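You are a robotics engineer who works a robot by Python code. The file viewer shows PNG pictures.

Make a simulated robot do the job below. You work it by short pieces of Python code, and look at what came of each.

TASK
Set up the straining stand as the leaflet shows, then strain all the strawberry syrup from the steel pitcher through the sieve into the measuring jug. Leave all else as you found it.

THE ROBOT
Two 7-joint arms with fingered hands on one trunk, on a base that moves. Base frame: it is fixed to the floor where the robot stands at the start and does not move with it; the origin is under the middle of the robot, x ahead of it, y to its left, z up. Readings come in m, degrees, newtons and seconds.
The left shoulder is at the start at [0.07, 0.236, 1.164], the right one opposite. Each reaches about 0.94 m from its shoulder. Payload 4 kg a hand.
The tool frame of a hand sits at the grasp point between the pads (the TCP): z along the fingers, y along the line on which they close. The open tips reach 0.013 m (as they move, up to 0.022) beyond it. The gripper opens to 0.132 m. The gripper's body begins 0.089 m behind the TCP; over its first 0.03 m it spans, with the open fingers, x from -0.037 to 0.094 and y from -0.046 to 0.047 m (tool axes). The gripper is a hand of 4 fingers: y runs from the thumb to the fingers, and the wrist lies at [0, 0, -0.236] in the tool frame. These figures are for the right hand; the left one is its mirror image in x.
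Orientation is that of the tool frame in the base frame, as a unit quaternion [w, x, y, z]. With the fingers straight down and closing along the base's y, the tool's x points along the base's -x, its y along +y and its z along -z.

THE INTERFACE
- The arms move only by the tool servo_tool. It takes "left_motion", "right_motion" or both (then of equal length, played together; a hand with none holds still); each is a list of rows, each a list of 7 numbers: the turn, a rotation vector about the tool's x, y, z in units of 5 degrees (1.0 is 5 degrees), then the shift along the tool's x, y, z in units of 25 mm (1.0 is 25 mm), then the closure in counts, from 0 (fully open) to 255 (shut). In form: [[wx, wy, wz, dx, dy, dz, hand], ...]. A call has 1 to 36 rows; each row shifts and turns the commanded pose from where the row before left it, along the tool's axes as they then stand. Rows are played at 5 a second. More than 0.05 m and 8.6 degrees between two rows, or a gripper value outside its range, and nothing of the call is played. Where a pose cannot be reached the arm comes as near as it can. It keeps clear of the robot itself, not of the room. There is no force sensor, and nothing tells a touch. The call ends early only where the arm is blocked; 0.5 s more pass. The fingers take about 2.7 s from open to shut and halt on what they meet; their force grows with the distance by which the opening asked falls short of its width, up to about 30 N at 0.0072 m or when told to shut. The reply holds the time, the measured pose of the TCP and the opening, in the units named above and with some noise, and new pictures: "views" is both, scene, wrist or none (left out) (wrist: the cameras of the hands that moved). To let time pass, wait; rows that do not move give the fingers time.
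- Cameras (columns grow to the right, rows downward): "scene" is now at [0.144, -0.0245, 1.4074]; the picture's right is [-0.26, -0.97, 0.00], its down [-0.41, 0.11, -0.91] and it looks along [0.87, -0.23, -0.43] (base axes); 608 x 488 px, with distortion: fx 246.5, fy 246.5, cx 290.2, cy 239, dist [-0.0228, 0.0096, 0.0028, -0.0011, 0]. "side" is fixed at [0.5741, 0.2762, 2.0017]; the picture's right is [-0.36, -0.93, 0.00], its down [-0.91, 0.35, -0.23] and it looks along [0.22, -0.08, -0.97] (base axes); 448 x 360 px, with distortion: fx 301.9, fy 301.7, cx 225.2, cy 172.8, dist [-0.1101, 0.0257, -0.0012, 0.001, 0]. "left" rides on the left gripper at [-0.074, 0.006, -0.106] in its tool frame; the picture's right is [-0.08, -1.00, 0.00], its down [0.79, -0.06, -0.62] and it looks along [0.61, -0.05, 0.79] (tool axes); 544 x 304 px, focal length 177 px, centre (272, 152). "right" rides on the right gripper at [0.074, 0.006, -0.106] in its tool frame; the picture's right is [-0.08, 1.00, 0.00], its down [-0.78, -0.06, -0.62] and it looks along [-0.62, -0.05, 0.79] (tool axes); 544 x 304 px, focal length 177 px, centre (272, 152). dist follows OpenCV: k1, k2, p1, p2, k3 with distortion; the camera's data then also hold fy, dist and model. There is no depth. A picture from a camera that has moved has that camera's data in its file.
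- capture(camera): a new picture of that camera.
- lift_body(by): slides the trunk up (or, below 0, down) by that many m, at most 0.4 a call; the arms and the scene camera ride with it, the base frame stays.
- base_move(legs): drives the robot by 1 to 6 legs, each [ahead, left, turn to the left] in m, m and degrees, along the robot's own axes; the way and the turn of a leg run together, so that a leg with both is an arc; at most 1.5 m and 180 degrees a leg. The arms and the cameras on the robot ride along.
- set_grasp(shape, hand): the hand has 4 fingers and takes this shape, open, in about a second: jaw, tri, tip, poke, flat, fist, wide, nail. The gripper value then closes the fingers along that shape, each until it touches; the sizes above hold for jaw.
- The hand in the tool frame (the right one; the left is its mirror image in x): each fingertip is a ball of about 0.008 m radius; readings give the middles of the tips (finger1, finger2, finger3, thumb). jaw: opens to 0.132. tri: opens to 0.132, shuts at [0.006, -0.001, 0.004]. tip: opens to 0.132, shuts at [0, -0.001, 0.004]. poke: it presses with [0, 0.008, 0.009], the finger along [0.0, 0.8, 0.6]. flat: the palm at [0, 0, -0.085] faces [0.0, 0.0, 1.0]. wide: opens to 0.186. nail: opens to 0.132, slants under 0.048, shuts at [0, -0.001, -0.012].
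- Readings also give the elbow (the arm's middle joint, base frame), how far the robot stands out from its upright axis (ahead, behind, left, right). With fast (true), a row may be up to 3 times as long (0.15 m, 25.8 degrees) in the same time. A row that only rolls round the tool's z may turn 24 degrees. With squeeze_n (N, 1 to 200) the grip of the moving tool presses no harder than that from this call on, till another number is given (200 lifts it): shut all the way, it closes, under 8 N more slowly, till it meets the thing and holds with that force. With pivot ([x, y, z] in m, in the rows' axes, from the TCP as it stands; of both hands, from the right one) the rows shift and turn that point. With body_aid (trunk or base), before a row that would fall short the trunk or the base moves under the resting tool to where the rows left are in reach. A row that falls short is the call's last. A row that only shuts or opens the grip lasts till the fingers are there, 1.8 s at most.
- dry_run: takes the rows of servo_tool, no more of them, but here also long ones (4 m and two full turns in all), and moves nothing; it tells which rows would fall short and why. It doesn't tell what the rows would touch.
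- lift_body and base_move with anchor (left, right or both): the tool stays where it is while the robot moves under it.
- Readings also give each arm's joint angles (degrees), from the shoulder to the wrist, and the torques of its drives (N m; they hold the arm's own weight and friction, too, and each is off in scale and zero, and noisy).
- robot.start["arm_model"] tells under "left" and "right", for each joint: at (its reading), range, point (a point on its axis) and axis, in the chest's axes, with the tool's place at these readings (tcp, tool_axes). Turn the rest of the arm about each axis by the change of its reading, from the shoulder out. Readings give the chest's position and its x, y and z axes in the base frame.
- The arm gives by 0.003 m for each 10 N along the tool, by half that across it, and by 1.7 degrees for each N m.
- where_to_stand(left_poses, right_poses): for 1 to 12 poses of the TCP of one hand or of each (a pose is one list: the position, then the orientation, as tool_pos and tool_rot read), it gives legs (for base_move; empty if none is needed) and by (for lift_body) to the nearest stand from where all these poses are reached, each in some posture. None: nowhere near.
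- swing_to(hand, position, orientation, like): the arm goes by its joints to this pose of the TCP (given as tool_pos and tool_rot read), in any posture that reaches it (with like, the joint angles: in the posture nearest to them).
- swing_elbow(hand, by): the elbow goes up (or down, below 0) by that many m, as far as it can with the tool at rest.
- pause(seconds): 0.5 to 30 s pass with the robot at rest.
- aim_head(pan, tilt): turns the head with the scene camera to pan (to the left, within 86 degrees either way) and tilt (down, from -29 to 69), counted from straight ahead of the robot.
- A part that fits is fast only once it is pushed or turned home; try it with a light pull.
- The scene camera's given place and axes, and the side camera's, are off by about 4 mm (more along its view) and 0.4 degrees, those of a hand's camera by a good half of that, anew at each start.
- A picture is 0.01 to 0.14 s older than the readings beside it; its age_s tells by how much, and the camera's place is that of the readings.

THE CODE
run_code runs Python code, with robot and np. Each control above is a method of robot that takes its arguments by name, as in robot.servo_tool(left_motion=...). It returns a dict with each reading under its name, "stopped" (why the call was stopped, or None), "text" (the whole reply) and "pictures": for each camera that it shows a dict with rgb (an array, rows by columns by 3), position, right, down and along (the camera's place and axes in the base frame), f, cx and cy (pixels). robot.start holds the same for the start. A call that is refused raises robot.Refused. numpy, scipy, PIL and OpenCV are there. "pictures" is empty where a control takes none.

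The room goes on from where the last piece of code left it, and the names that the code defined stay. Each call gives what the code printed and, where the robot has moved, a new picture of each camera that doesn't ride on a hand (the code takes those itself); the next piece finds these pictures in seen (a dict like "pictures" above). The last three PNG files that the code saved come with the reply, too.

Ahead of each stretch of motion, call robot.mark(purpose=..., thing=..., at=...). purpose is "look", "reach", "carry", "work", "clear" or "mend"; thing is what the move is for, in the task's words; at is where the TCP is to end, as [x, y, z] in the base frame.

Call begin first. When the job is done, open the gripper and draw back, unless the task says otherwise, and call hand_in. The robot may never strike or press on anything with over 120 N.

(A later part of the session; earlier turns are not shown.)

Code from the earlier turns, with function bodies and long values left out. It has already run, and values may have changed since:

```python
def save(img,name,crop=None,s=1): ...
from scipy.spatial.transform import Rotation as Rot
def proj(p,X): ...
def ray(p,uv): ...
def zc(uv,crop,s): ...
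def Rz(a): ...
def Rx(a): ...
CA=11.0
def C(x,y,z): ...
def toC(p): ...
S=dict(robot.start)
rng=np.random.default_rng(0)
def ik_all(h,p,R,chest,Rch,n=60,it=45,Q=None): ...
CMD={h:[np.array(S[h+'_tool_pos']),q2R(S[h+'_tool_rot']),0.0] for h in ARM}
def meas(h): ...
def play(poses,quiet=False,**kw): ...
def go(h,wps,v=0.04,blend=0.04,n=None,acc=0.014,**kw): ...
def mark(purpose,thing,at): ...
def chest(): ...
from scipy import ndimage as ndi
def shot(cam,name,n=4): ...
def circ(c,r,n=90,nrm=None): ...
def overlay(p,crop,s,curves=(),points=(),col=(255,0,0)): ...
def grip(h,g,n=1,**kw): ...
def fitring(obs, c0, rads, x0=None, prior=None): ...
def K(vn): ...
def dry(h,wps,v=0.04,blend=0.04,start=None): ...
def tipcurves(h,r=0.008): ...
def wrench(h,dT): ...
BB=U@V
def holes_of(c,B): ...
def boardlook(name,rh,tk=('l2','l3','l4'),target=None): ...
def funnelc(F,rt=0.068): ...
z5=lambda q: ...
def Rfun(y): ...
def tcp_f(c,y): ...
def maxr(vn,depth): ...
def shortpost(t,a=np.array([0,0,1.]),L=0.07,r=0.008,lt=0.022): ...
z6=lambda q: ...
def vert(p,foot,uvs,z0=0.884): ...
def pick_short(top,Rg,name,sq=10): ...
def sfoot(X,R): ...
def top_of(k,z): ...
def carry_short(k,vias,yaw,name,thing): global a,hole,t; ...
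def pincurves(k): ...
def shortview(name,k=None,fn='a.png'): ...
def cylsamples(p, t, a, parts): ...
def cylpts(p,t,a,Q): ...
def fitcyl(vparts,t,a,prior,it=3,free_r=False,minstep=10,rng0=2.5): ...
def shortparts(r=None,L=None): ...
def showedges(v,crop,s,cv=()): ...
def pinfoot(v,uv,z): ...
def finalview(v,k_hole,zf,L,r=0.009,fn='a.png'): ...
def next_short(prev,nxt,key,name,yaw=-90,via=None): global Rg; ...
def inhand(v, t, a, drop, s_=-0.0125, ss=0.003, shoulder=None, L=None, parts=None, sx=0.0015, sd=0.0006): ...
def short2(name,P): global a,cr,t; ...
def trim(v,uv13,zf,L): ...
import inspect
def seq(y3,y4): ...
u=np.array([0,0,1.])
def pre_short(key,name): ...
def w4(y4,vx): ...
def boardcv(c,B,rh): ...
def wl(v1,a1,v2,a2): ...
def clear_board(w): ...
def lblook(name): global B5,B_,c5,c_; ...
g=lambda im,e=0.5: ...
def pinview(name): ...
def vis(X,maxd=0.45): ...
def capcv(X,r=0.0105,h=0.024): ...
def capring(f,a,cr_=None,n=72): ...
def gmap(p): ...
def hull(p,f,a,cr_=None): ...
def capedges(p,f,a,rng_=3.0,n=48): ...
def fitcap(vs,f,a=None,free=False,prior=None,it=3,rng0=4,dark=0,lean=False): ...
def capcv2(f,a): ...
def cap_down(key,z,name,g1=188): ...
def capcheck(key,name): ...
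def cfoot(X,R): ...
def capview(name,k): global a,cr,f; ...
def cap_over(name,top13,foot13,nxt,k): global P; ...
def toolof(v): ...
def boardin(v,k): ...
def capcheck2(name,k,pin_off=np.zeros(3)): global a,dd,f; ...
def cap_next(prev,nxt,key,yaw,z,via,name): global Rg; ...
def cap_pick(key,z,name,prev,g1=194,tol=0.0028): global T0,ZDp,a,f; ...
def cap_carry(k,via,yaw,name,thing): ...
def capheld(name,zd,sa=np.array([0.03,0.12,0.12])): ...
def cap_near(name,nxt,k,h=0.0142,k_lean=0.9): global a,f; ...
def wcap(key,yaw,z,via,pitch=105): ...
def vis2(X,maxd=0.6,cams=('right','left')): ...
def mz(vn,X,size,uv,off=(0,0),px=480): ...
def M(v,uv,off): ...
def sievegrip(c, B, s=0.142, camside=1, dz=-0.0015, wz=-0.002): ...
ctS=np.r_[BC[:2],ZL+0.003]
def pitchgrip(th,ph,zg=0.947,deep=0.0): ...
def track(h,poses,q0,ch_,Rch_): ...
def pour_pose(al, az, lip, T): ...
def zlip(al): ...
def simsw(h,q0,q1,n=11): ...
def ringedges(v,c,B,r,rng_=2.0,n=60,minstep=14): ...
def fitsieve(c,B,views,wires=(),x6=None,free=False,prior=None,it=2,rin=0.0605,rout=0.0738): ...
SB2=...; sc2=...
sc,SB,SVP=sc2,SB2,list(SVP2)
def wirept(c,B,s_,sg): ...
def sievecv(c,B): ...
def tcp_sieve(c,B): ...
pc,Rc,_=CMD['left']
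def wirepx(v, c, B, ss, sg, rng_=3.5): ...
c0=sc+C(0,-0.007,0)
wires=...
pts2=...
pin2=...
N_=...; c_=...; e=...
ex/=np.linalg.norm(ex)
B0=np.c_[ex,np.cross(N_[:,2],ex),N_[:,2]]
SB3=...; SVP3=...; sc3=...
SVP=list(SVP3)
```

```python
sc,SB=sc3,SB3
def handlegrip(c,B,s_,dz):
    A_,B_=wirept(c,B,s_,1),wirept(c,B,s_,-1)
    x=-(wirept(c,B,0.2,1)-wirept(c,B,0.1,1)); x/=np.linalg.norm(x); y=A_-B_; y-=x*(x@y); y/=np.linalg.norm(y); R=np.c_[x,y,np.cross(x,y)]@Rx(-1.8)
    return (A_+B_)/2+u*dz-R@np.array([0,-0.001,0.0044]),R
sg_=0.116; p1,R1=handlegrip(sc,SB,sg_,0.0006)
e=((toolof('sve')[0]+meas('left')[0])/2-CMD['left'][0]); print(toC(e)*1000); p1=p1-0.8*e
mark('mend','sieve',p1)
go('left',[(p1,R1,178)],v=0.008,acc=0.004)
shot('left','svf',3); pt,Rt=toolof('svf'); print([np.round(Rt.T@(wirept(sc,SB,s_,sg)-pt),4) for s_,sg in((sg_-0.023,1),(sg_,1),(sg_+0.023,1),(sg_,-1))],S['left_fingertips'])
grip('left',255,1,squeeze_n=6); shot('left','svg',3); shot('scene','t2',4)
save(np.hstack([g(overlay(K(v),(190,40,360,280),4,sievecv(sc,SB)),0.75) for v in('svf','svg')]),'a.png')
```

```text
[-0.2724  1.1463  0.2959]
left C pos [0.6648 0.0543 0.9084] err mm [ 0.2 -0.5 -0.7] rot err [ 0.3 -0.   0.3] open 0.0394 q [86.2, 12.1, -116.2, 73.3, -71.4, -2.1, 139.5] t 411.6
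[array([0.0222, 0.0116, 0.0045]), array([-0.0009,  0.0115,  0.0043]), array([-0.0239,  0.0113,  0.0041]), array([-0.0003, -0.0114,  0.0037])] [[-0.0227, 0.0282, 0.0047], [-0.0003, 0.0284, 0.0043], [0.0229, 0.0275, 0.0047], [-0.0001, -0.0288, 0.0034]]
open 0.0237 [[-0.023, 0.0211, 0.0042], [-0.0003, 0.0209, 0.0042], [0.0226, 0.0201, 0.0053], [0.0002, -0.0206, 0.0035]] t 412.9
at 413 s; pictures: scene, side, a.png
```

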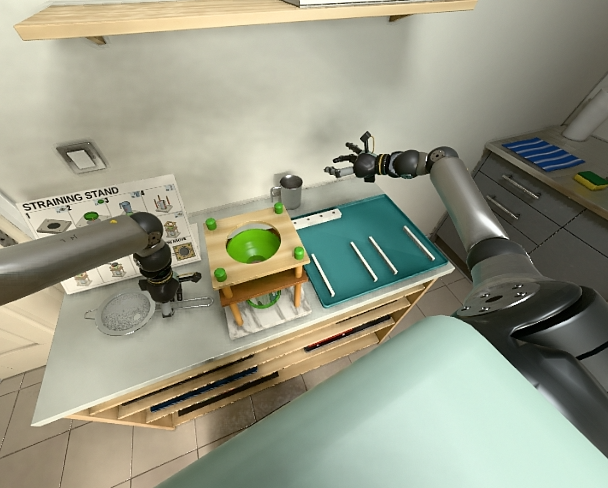

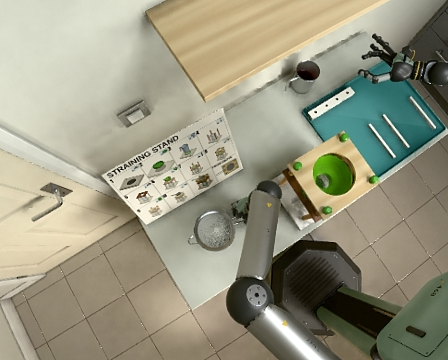

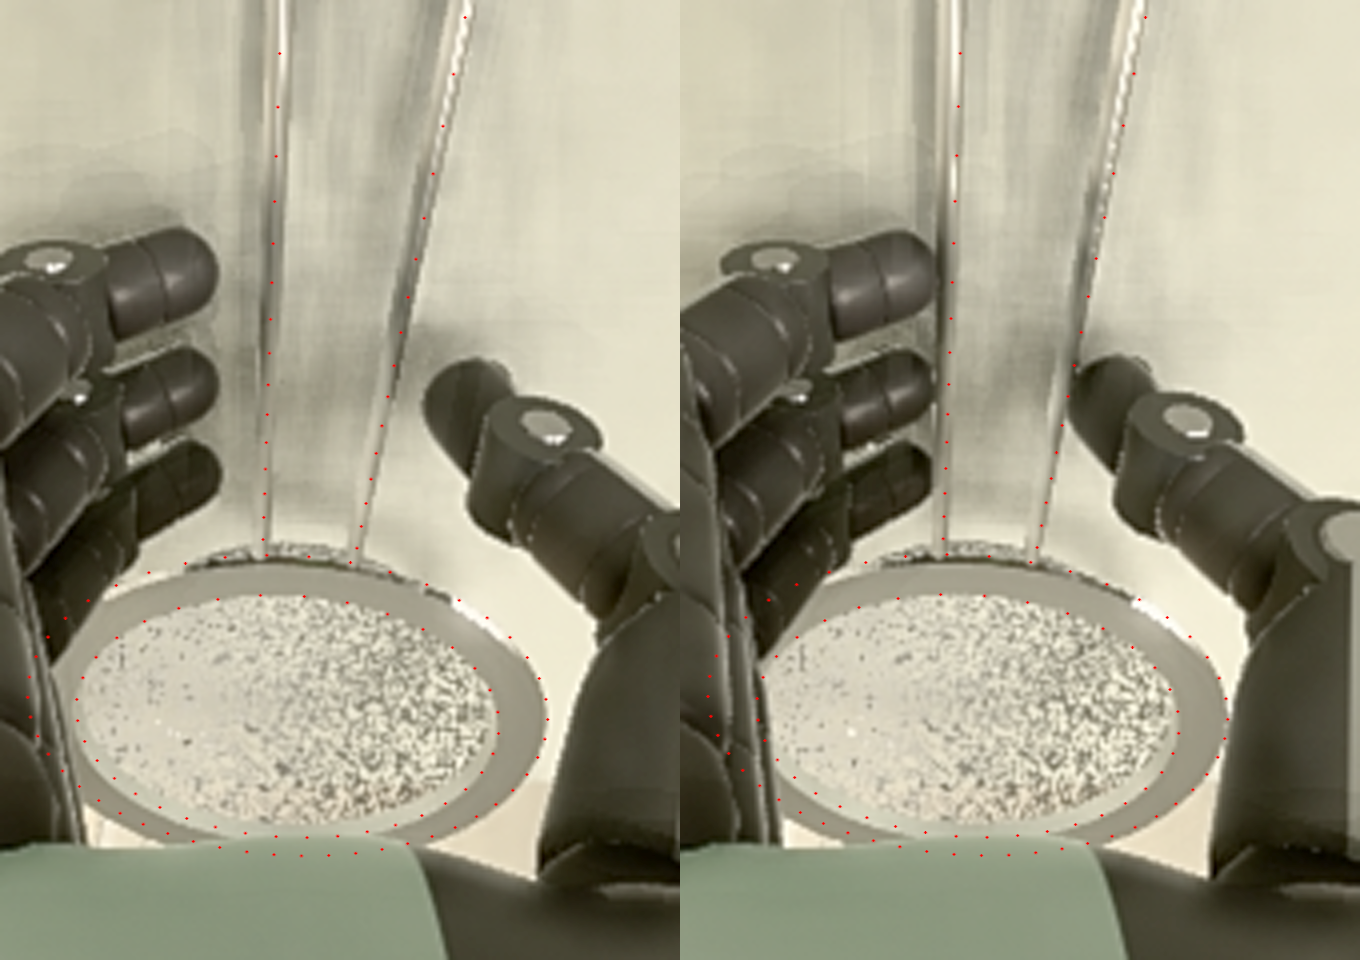

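```python
grip('left',255,2,squeeze_n=13); shot('left','svh',3)
T=np.array(S['left_fingertips']); ims=['svh']
pt,Rt=toolof('svh'); HS=dict(c=Rt.T@(sc-pt),B=Rt.T@SB)
if T[1,1]-T[3,1]>0.036 and abs(T[:3,1].max()-T[:3,1].min())<0.003:
    pc,Rc,_=CMD['left']; mark('carry','sieve',tcp_sieve(ctS,BB)[0]); TL=np.array(S['left_joint torques'])
    go('left',[(pc+C(0,0.002,0.025),Rc)],v=0.007,acc=0.003); print(S['left_fingertips'],wrench('left',np.array(S['left_joint torques'])-TL)); shot('left','svi',3); ims.append('svi')
shot('scene','t2',4); shot('side','t1',4)
def svpred(v): pt,Rt=toolof(v); return pt+Rt@HS['c'],Rt@HS['B']
save(np.hstack([g(overlay(K(v),(190,40,360,280),4,sievecv(*svpred(v))),0.75) for v in ims]),'a.png')
save(g(overlay(K('t2'),(70,255,220,345),8,sievecv(*svpred(ims[-1]))),0.8),'b.png')
```

```text
open 0.0223 [[-0.023, 0.0197, 0.0053], [0.0002, 0.0205, 0.0051], [0.0226, 0.0201, 0.0053], [-0.0001, -0.0188, 0.003]] t 413.6
left C pos [0.6646 0.0557 0.9333] err mm [ 0.1 -1.  -0.8] rot err [ 0.3 -0.   0.3] open 0.0081 q [88.5, 13.4, -114.5, 76.0, -73.9, -1.4, 140.3] t 415.3
[[-0.0233, 0.0113, 0.004], [-0.0001, 0.012, 0.0039], [0.0222, 0.0099, 0.0035], [-0.001, -0.008, 0.0016]] [-0.3475 -0.6327  0.556 ]
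at 415 s; pictures: scene, side, a.png, b.png
```

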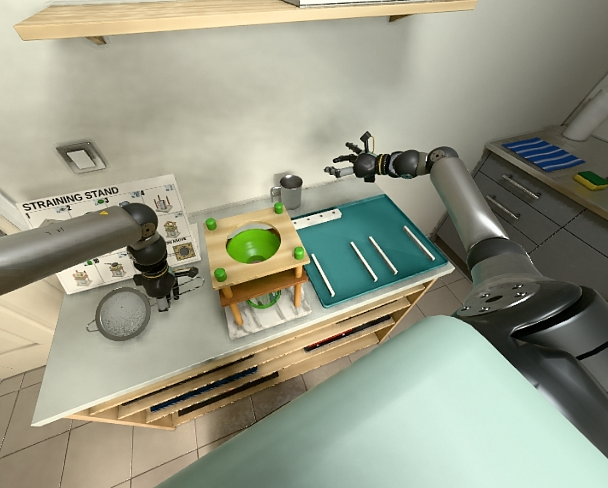

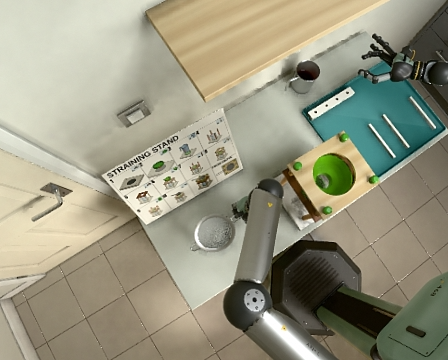

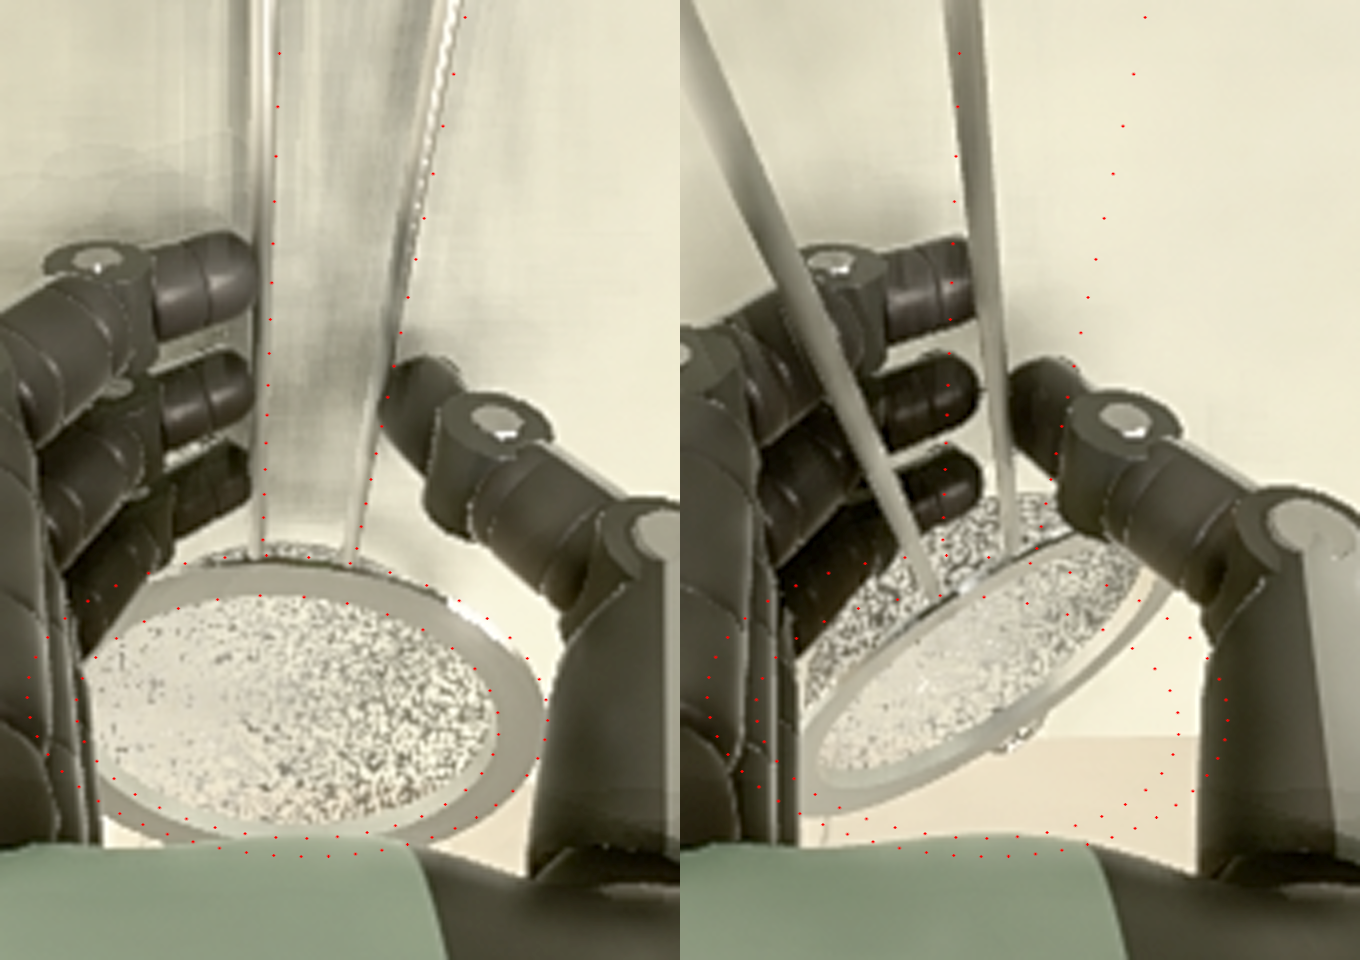

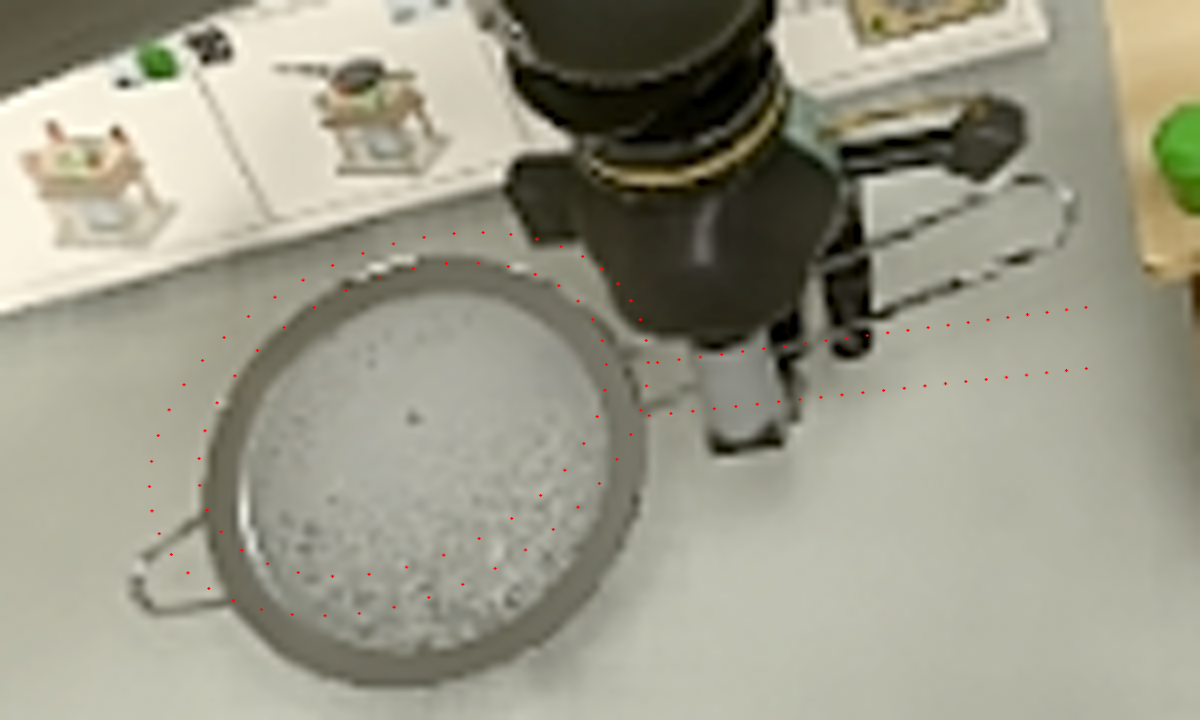

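```python
pc,Rc,_=CMD['left']; mark('mend','sieve',p1); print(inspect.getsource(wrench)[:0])
gs=[255,255,240,230,220,210,200,190,178,165,150,150]
play({'left':[(pc+(p1-u*0.001-pc)*min(1,(k+1)/5),Rc,g_) for k,g_ in enumerate(gs)]}); print(S['left_fingertips'])
shot('left','svj',4); shot('scene','t2',6); shot('side','t1',6)
save(g(overlay(K('svj'),(150,0,400,280),3.5,sievecv(sc,SB)),0.75),'a.png')
save(g(overlay(K('t2'),(70,265,220,350),9,sievecv(sc,SB)),0.8),'b.png')
```

```text
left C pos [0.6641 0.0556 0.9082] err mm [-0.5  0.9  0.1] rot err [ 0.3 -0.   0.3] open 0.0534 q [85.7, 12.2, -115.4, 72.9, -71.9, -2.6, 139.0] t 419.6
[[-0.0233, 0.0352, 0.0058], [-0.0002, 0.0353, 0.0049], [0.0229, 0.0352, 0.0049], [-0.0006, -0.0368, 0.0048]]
at 420 s; pictures: scene, side, a.png, b.png
```

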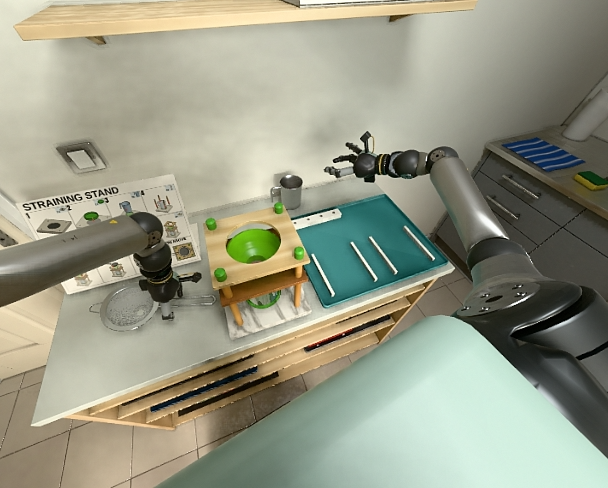

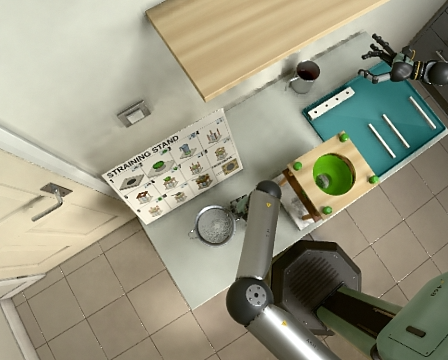

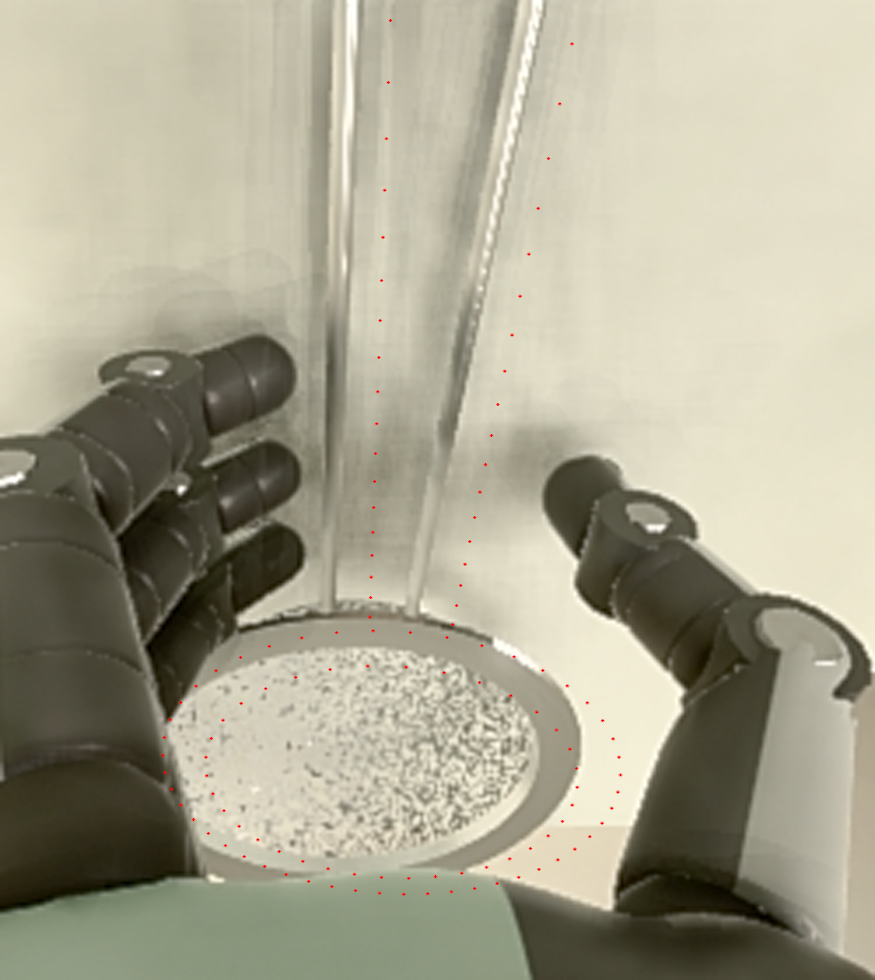

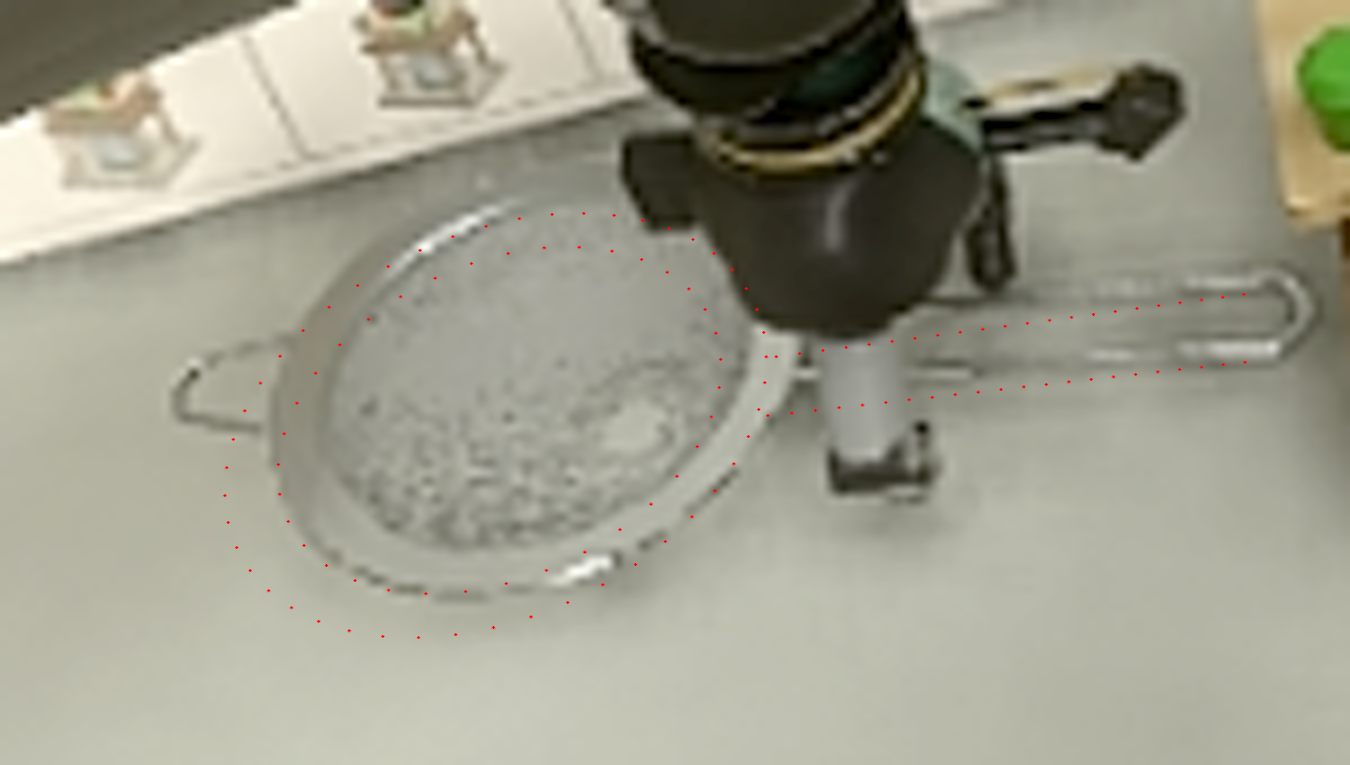

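```python
pts2=zc([(797,360),(770,420),(720,490),(620,565),(520,596),(430,595),(340,565),(285,505),(270,430),(295,335),(370,245)],(70,265),9)
pin2=zc([(755,350),(720,420),(640,495),(540,542),(440,548),(360,510),(322,440),(335,360),(390,280),(470,218)],(70,265),9)
c_,N_,e=fitring([(K('t2'),pts2,0),(K('t2'),pin2,1),(K('svj'),zc([(240,632),(300,618),(370,614),(440,622),(500,645),(560,690),(581,750),(560,810),(480,860)],(150,0),3.5),0),(K('svj'),zc([(190,700),(250,660),(340,646),(430,655),(505,690),(538,745),(500,820)],(150,0),3.5),1)],sc,[(SVP[4],0),(SVP[5],0)]); print(toC(c_),toC(N_[:,2]),e)
ex=C(0.657,-0.05,0.886)-c_; ex-=N_[:,2]*(ex@N_[:,2]); ex/=np.linalg.norm(ex); B0=np.c_[ex,np.cross(N_[:,2],ex),N_[:,2]]
wires=[('svj',1,zc([(346,10),(342,150),(337,300),(331,500),(328,600)],(150,0),3.5)),('svj',-1,zc([(531,10),(499,160),(470,300),(430,510),(413,605)],(150,0),3.5)),('t2',1,zc([(960,300),(1100,288),(1240,282)],(70,265),9)),('t2',-1,zc([(810,373),(950,373),(1110,357),(1240,350)],(70,265),9))]
sc,SB,_=fitsieve(c_,B0,['svj','t2','t1'],wires)
def onx(v,uv,x):
    pt,Rt=toolof(v); p=K(v); o=Rt.T@(p['position']-pt); d=Rt.T@ray(p,uv)[0]; return (o+d*(x-o[0])/d[0]).round(4)
print('open 53: finger knuckles',onx('svj',zc((148,366),(150,0),3.5),-0.034),onx('svj',zc((5,468),(150,0),3.5),-0.035),'thumb',onx('svj',zc((645,517),(150,0),3.5),-0.012),onx('svj',zc((800,632),(150,0),3.5),-0.014))
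print('shut: finger knuckles',onx('svi',zc((830-680,262),(190,40),4),-0.034),'thumb',onx('svi',zc((1123-680,418),(190,40),4),-0.012),onx('svi',zc((1310-680,520),(190,40),4),-0.014))
print('svc',onx('svc',zc((297,373),(150,0),3.5),-0.034),onx('svc',zc((125,455),(150,0),3.5),-0.035))
# bowl outline: ellipsoid models over the pictures where the bowl shows from the side
def bowlcv(c,B,D,r=0.0605,h0=0.0): return [circ(c-B[:,2]*(h0+(D-h0)*np.sin(t_)),r*np.cos(t_),40,B) for t_ in np.radians([0,20,40,60,80])]
save(np.hstack([g(overlay(K('r56'),(470,130,544,215),8),0.9),g(overlay(K('r56'),(470,130,544,215),8,bowlcv(sc2,SB2,0.048)),0.9)]),'a.png')
save(np.hstack([g(overlay(K('pw'),(0,80,75,165),8),0.9),g(overlay(K('pw'),(0,80,75,165),8,bowlcv(sc2,SB2,0.048)),0.9)]),'b.png')
```

```text
[0.6892 0.1582 0.9307] [-0.0909 -0.1981  0.976 ] 0.6556222430656664
{('svj', 0): (27, 0.3), ('svj', 1): (44, 0.31), ('t2', 0): (28, 0.57), ('t2', 1): (40, 0.55), ('t1', 0): (32, 1.36), ('t1', 1): (35, 0.37), ('svj', 'w', 0): (5, 0.45), ('svj', 'w', 1): (5, 0.98), ('t2', 'w', 2): (3, 1.92), ('t2', 'w', 3): (4, 0.84)}
centre [0.6894 0.1589 0.9299] tilt [ -4.5 -12.1] azim -99.2 [-0.0024  0.0028  0.0107  0.0133  0.0732  0.06  ]
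open 53: finger knuckles [-0.034   0.0457 -0.0182] [-0.035   0.0502 -0.05  ] thumb [-0.012  -0.0391 -0.0191] [-0.014  -0.053  -0.0482]
shut: finger knuckles [-0.034   0.0272 -0.0161] thumb [-0.012  -0.0176 -0.0178] [-0.014  -0.0392 -0.0416]
svc [-0.034   0.023  -0.0168] [-0.035   0.0386 -0.0457]
at 420 s; pictures: a.png, b.png
```

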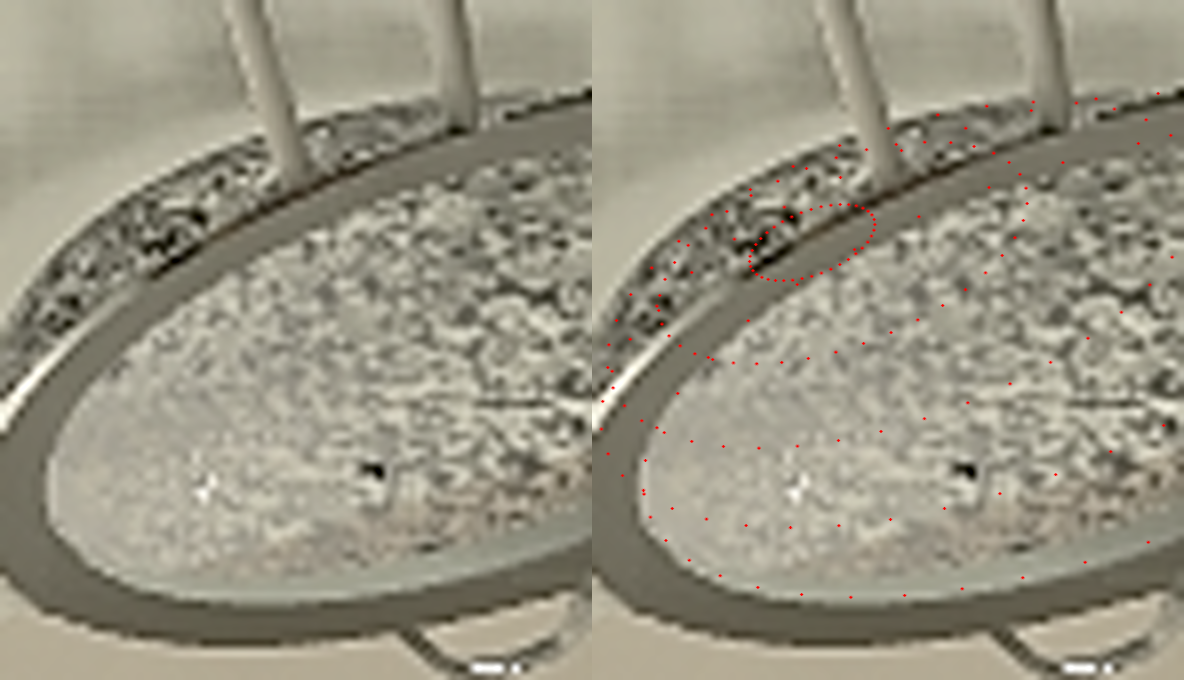

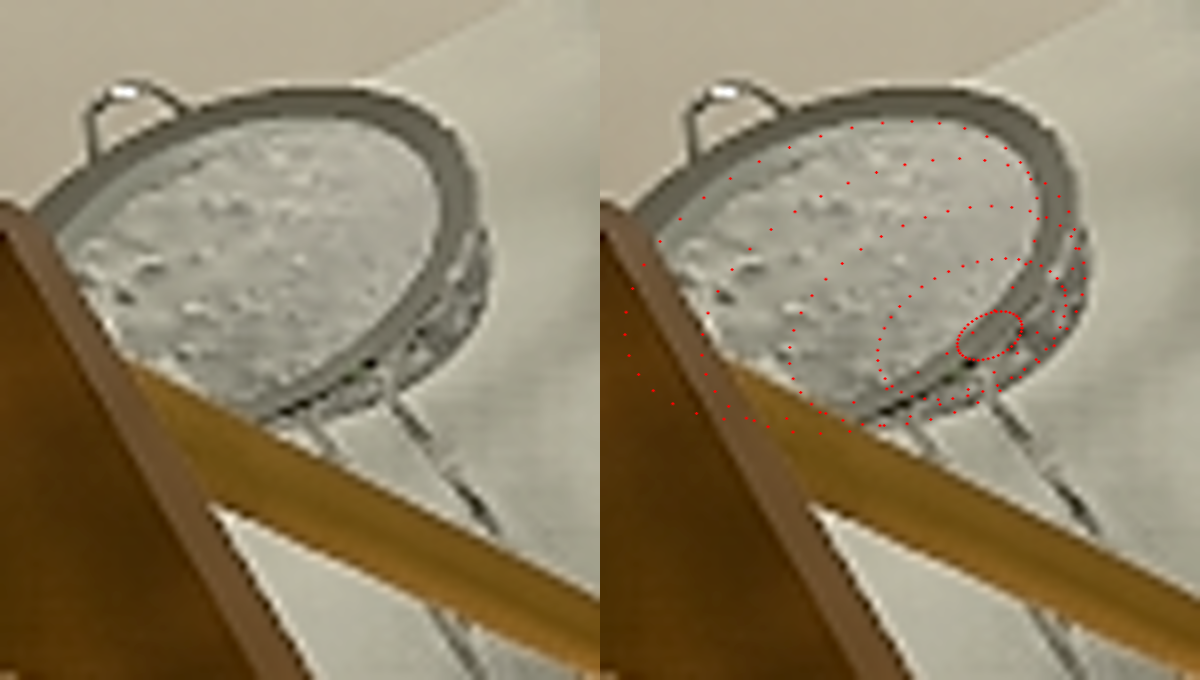

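```python
ch,Rch=chest()
def wallgrip(c,B,ang,lam=28,d=0.0135,r=0.0595):
    # fingers outside, thumb inside; (r,-d) is the middle between the tips when shut
    rho=B@[np.cos(np.radians(ang)),np.sin(np.radians(ang)),0]; n=B[:,2]; l=np.radians(lam)
    y=rho*np.cos(l)-n*np.sin(l); z=-n*np.cos(l)-rho*np.sin(l); R=np.c_[np.cross(y,z),y,z]
    return c+rho*r-n*d-R@np.array([0,-0.001,0.004]),R
for ang in(80,90,-80,-100):
  for lam in(20,28):
    print(ang,lam)
    for p,R in(wallgrip(sc,SB,ang,lam),wallgrip(ctS+u*0.015,BB,ang,lam),wallgrip(ctS+u*0.095,BB,ang,lam)):
        print('   ',toC(p).round(3),[(o[0],o[1].tolist()) for o in ik_all('left',p,R,ch,Rch,n=40)][:3])
```

```text
80 20
    [0.748 0.14  0.92 ] [(18, [60, -3, -18, 22, -27, -97, 13]), (17, [57, -6, -27, 25, 22, -98, -31])]
    [ 0.554 -0.201  1.161] [(20, [124, -3, -105, 114, -64, 5, 9])]
    [ 0.554 -0.201  1.241] [(20, [134, 0, -101, 112, -64, 16, 7])]
80 28
    [0.749 0.14  0.92 ] []
    [ 0.554 -0.201  1.161] [(19, [125, -4, -105, 119, -65, -5, 15])]
    [ 0.554 -0.201  1.241] [(20, [135, 0, -100, 118, -64, 7, 13])]
90 20
    [0.751 0.151 0.923] [(17, [59, -2, -16, 24, -18, -98, 11])]
    [ 0.553 -0.212  1.161] [(15, [126, -8, -106, 110, -65, 7, 20])]
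    [ 0.553 -0.212  1.241] [(18, [136, -5, -102, 109, -65, 19, 17])]
90 28
    [0.752 0.151 0.922] []
    [ 0.553 -0.212  1.161] [(12, [128, -11, -106, 115, -66, -1, 27])]
    [ 0.553 -0.212  1.241] [(17, [138, -6, -101, 114, -66, 11, 23])]
-80 20
    [0.629 0.161 0.915] [(25, [8, 15, -7, 106, -59, -85, -121]), (21, [71, 45, -99, 106, -63, -45, -45]), (20, [8, 12, -27, 106, 64, -84, 133])]
    [ 0.676 -0.204  1.161] []
    [ 0.676 -0.204  1.241] [(1, [106, -21, -146, 25, 60, 108, -84])]
-80 28
    [0.628 0.161 0.915] [(33, [59, 51, -89, 111, -50, -56, -61]), (33, [17, 41, -36, 111, -48, -69, -99]), (17, [-2, -6, -9, 111, 48, -69, 125])]
    [ 0.676 -0.204  1.161] []
    [ 0.676 -0.204  1.241] [(1, [106, -22, -146, 24, 34, 109, -108])]
-100 20
    [0.632 0.182 0.92 ] [(27, [66, 53, -90, 105, -57, -37, -78]), (25, [6, 2, -8, 106, 52, -87, 107]), (10, [10, 1, 15, 103, -74, -87, -151])]
    [ 0.675 -0.225  1.161] []
    [ 0.675 -0.225  1.241] []
-100 28
    [0.632 0.182 0.919] [(35, [39, 57, -61, 109, -49, -45, -98]), (11, [0, -12, 12, 112, 8, -79, 126])]
    [ 0.676 -0.225  1.161] []
    [ 0.676 -0.225  1.241] []
at 420 s; pictures: none, as the robot has not moved
```

```python
qL=S['left_joint angles']
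for dz in(-0.08,-0.13):
  for ang,lam in((78,15),(78,22),(78,28),(70,22)):
    pg_,Rg_=wallgrip(sc,SB,ang,lam); HSx=(Rg_.T@(sc-pg_),Rg_.T@SB)
    way=[(CMD['left'][0]+u*0.06,CMD['left'][1]),(pg_+u*0.05+C(-0.02,0,0),Rg_),(pg_,Rg_)]
    for cx,cy,cz,az in((0.66,0.16,1.0,-100),(0.66,0.13,1.15,-140),(0.68,0.02,1.24,-180),(0.67,-0.13,1.25,-225),(0.615,-0.213,1.25,-271),(0.615,-0.213,1.17,-271)):
        way.append(wallgrip(C(cx,cy,cz),Rz(CA+az),ang,28))
    o=track('left',way,qL,ch+[0,0,dz],Rch)
    print(dz,ang,lam,[None if x is None else x[0] for x in o],[None if o[i] is None else o[i][1].tolist() for i in(2,5,7,8)])
```

```text
-0.08 78 15 [8, 1, None, None, None, 3, 10, 18, 20] [None, [143, -20, -137, 73, -79, 52, 46], [142, 4, -97, 114, -66, 17, 6], [134, 1, -100, 119, -64, 6, 11]]
-0.08 78 22 [8, None, None, None, None, 3, 10, 18, 20] [None, [143, -20, -137, 73, -79, 52, 46], [142, 4, -97, 114, -66, 17, 6], [134, 1, -100, 119, -64, 6, 11]]
-0.08 78 28 [8, None, None, None, None, 3, 10, 18, 20] [None, [143, -20, -137, 73, -79, 52, 46], [142, 4, -97, 114, -66, 17, 6], [134, 1, -100, 119, -64, 6, 11]]
-0.08 70 22 [8, None, None, None, None, 7, 13, 20, 21] [None, [144, -15, -131, 81, -77, 45, 45], [139, 9, -96, 116, -64, 16, -3], [131, 6, -100, 121, -63, 4, 0]]
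-0.13 78 15 [8, 1, None, None, None, None, 9, 17, 19] [None, None, [147, 5, -95, 109, -67, 24, 2], [139, 3, -98, 116, -65, 13, 8]]
-0.13 78 22 [8, None, None, None, None, None, 9, 17, 19] [None, None, [147, 5, -95, 109, -67, 24, 2], [139, 3, -98, 116, -65, 13, 8]]
-0.13 78 28 [8, None, None, None, None, None, 9, 17, 19] [None, None, [147, 5, -95, 109, -67, 24, 2], [139, 3, -98, 116, -65, 13, 8]]
-0.13 70 22 [8, None, None, None, None, 5, 12, 18, 20] [None, [149, -18, -135, 76, -78, 53, 38], [144, 10, -94, 112, -66, 23, -7], [136, 8, -97, 118, -64, 11, -2]]
at 420 s; pictures: none, as the robot has not moved
```

```python
for dz in(0.0,-0.06):
  for ang in(45,60,75,90):
    row=[]
    for lam in(0,6,12,18,24):
        pg_,Rg_=wallgrip(sc,SB,ang,lam,d=0.018,r=0.058)
        Q=np.radians(np.c_[rng.uniform(70,130,14),rng.uniform(-15,25,14),rng.uniform(-145,-95,14),rng.uniform(20,80,14),rng.uniform(-80,-20,14),rng.uniform(0,60,14),rng.uniform(100,165,14)])
        o=[x for x in ik_all('left',pg_,Rg_,ch+[0,0,dz],Rch,Q=Q,it=40) if x[1][2]<-70]; row.append((o[0][0],o[0][1].tolist()) if o else None)
    print(dz,ang,row)
```

```text
0.0 45 [(12, [81, 14, -108, 59, -72, -9, 74]), (8, [81, 7, -112, 49, -76, -6, 73]), (3, [78, -3, -113, 31, -81, -5, 67]), None, None]
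0.0 60 [(11, [81, 14, -107, 55, -73, -9, 86]), (7, [80, 5, -110, 41, -77, -5, 82]), (8, [78, -10, -138, 19, -76, 23, 81]), None, None]
0.0 75 [(11, [80, 14, -105, 51, -73, -10, 97]), (7, [79, 4, -109, 34, -77, -3, 91]), None, None, None]
0.0 90 [(10, [79, 15, -102, 50, -74, -11, 109]), (7, [79, 4, -107, 30, -77, -2, 101]), None, None, None]
-0.06 45 [(11, [91, 15, -115, 67, -73, -2, 81]), (7, [91, 8, -119, 59, -77, 3, 80]), (3, [89, 0, -123, 48, -81, 7, 77]), (1, [86, -11, -137, 32, -83, 19, 72]), None]
-0.06 60 [(10, [90, 15, -114, 63, -74, -1, 92]), (7, [90, 7, -118, 52, -77, 5, 90]), (2, [87, -3, -124, 35, -82, 12, 83]), None, None]
-0.06 75 [(10, [90, 16, -112, 60, -74, -2, 104]), (6, [89, 7, -117, 47, -78, 6, 100]), (4, [87, -6, -135, 26, -80, 26, 93]), None, None]
-0.06 90 [(9, [89, 17, -110, 59, -75, -3, 116]), (5, [89, 8, -115, 44, -79, 7, 110]), (4, [88, -6, -143, 26, -76, 37, 108]), None, None]
at 420 s; pictures: none, as the robot has not moved
```

```python
ANG=76; pg_,Rg_=wallgrip(sc,SB,ANG,6,d=0.017,r=0.058); pc,Rc,_=CMD['left']
wa=[(pc+u*0.065,Rc,155),(pg_-Rg_[:,2]*0.055+C(-0.008,0,0),Rg_,165),(pg_,Rg_,168)]
def turnway(lams,rel=25):
    out=[]
    for (cx,cy,cz,az),lam in zip(((0.665,0.16,1.02,-104),(0.645,0.13,1.15,-135),(0.65,0.04,1.25,-178),(0.645,-0.10,1.265,-225),(0.615,-0.213,1.255,-271),(0.615,-0.213,1.19,-271)),lams):
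        p,R=wallgrip(C(cx,cy,cz),Rz(CA+az),ANG,lam); out.append((p,R))
    return out
for lams in((4,5,12,22,25,25),(2,2,8,18,25,25)):
    dry('left',wa+[(pg_+u*0.03,Rg_)]+turnway(lams),blend=0.04)
    o=track('left',[(x[0],x[1]) for x in wa]+turnway(lams),qL,ch,Rch); print([None if x is None else x[0] for x in o])
```

```text
36 rows: every row is in reach
[9, 6, 7, 10, 11, 12, 15, 20, 21]
36 rows: every row is in reach
[9, 6, 7, 11, 12, 13, 16, 20, 21]
at 420 s; pictures: scene, side
```

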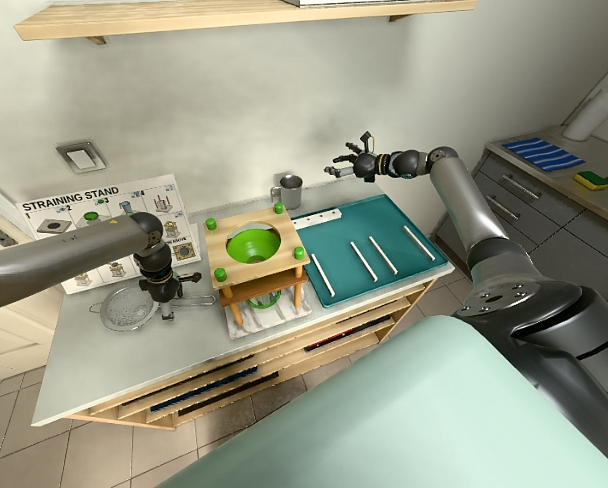

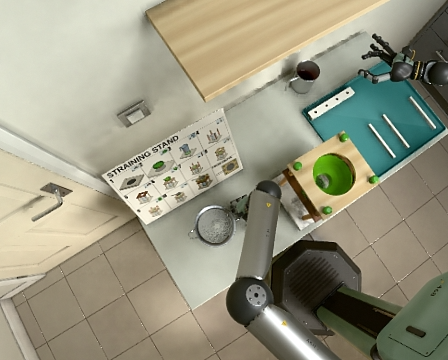

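```python
mark('mend','sieve',pg_)
go('left',wa[:2],v=0.03,acc=0.008,blend=0.03)
shot('left','svk',4); shot('scene','t2',4); shot('side','t1',4)
sc,SB,_=fitsieve(sc,SB,['svk','t2'],[],prior=lambda c,B,y:np.r_[(c[2]-0.930)/0.001,(B[:,0]-SB[:,0])/0.01])
save(g(overlay(K('svk'),(150,0,450,230),4,sievecv(sc,SB)),0.85),'a.png')
```

```text
left C pos [0.7401 0.1231 0.9686] err mm [ 2.1 -1.1 -1. ] rot err [-0.2 -0.  -0.2] open 0.047 q [94.0, 5.8, -128.4, 55.0, -70.7, 14.5, 109.9] t 422.1
{('svk', 0): (44, 0.47), ('svk', 1): (40, 0.45), ('t2', 0): (39, 1.01), ('t2', 1): (22, 0.63)}
centre [0.6913 0.1592 0.931 ] tilt [ -5.1 -12.8] azim -99.2 [-0.0024  0.0028  0.0108  0.0133  0.0732  0.06  ]
at 422 s; pictures: scene, side, a.png
```

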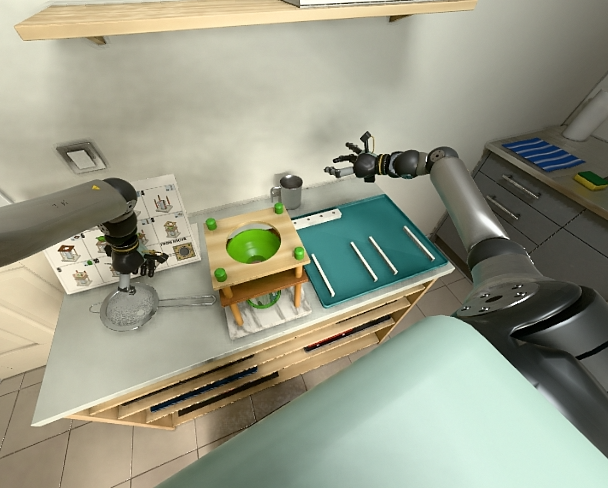

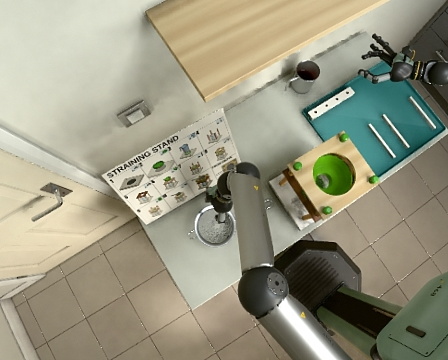

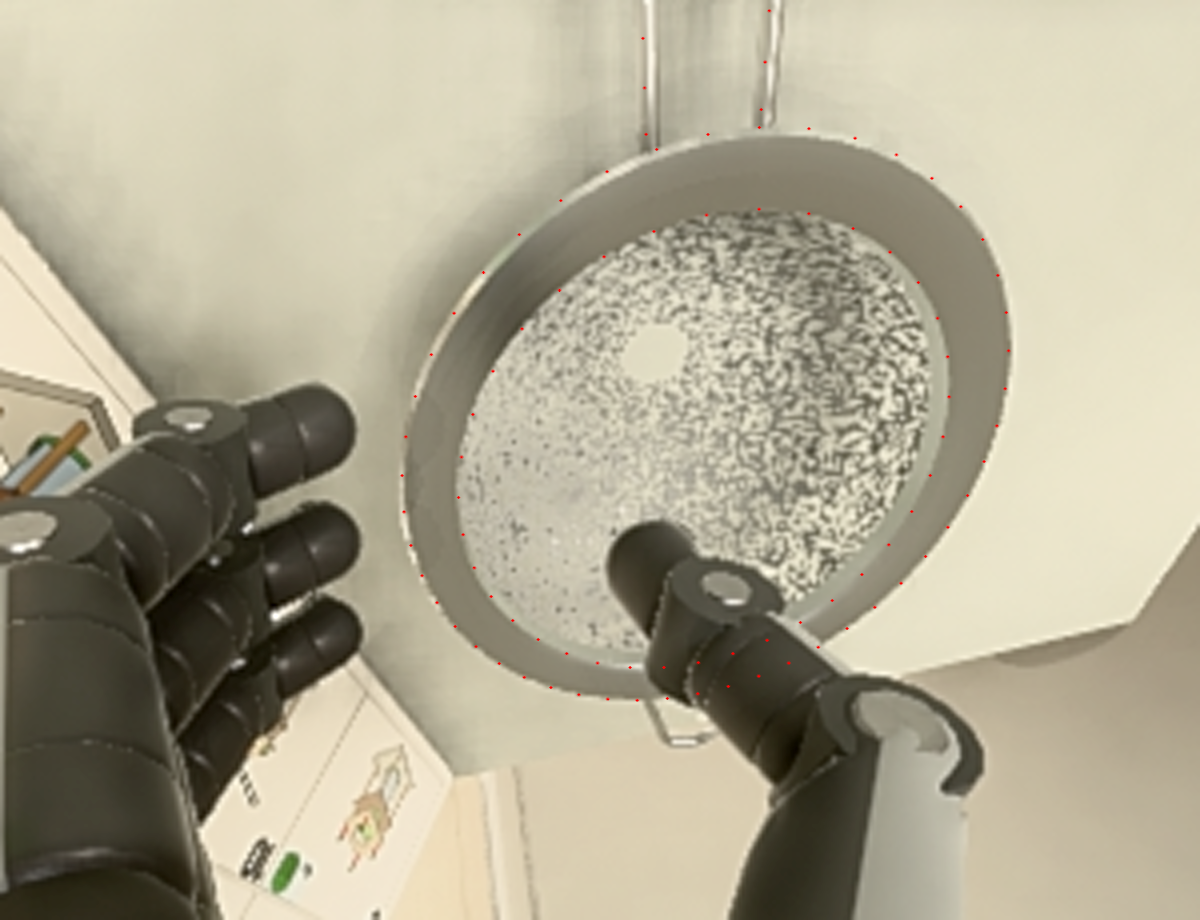

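```python
pg_,Rg_=wallgrip(sc,SB,ANG,7,d=0.017,r=0.058); pg_=pg_-C(0.001,0,0); TL=np.array(S['left_joint torques'])
w=[(pg_-Rg_[:,2]*0.03+Rg_[:,1]*0.002,Rg_,165),(pg_,Rg_,165)]
if dry('left',w):
    go('left',w,v=0.014,acc=0.005,blend=0.012); F=wrench('left',np.array(S['left_joint torques'])-TL); print(S['left_fingertips'],F)
    shot('left','svl1',3); ims=['svl1']; pt,Rt=toolof('svl1'); print(np.round((pt+np.array(S['left_fingertips'])@Rt.T-sc)@SB,4))
    if F[2]<4 and abs(meas('left')[0][2]-pg_[2])<0.003:
        grip('left',255,1,squeeze_n=5); shot('left','svl2',3); ims.append('svl2')
    shot('scene','t2',4); shot('side','t1',4)
    save(np.hstack([g(overlay(K(v),(190,10,450,250),2.8,sievecv(sc,SB)),0.8) for v in ims]),'a.png')
    save(g(overlay(K('t2'),(70,255,220,345),8,sievecv(sc,SB)),0.8),'b.png')
```

```text
5 rows: every row is in reach
left C pos [0.7453 0.1381 0.9169] err mm [-0.7 -0.3 -0.9] rot err [ 0.2  0.1 -0.2] open 0.0469 q [86.6, 1.4, -132.3, 42.7, -67.9, 15.7, 105.9] t 424.6
[[-0.0234, 0.0319, 0.0057], [-0.0006, 0.0321, 0.0052], [0.0237, 0.0319, 0.0048], [0.0001, -0.0331, 0.0043]] [-0.2849 -0.7088  0.5952]
[[ 0.044   0.0797 -0.0236]
 [ 0.0219  0.0856 -0.023 ]
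 [-0.0017  0.0913 -0.0224]
 [ 0.0055  0.0231 -0.0141]]
open 0.0 [[-0.0233, 0.0044, 0.0051], [0.0001, 0.0093, 0.0055], [0.023, 0.0068, 0.0043], [-0.0002, -0.0098, 0.0035]] t 426.9
at 427 s; pictures: scene, side, a.png, b.png
```

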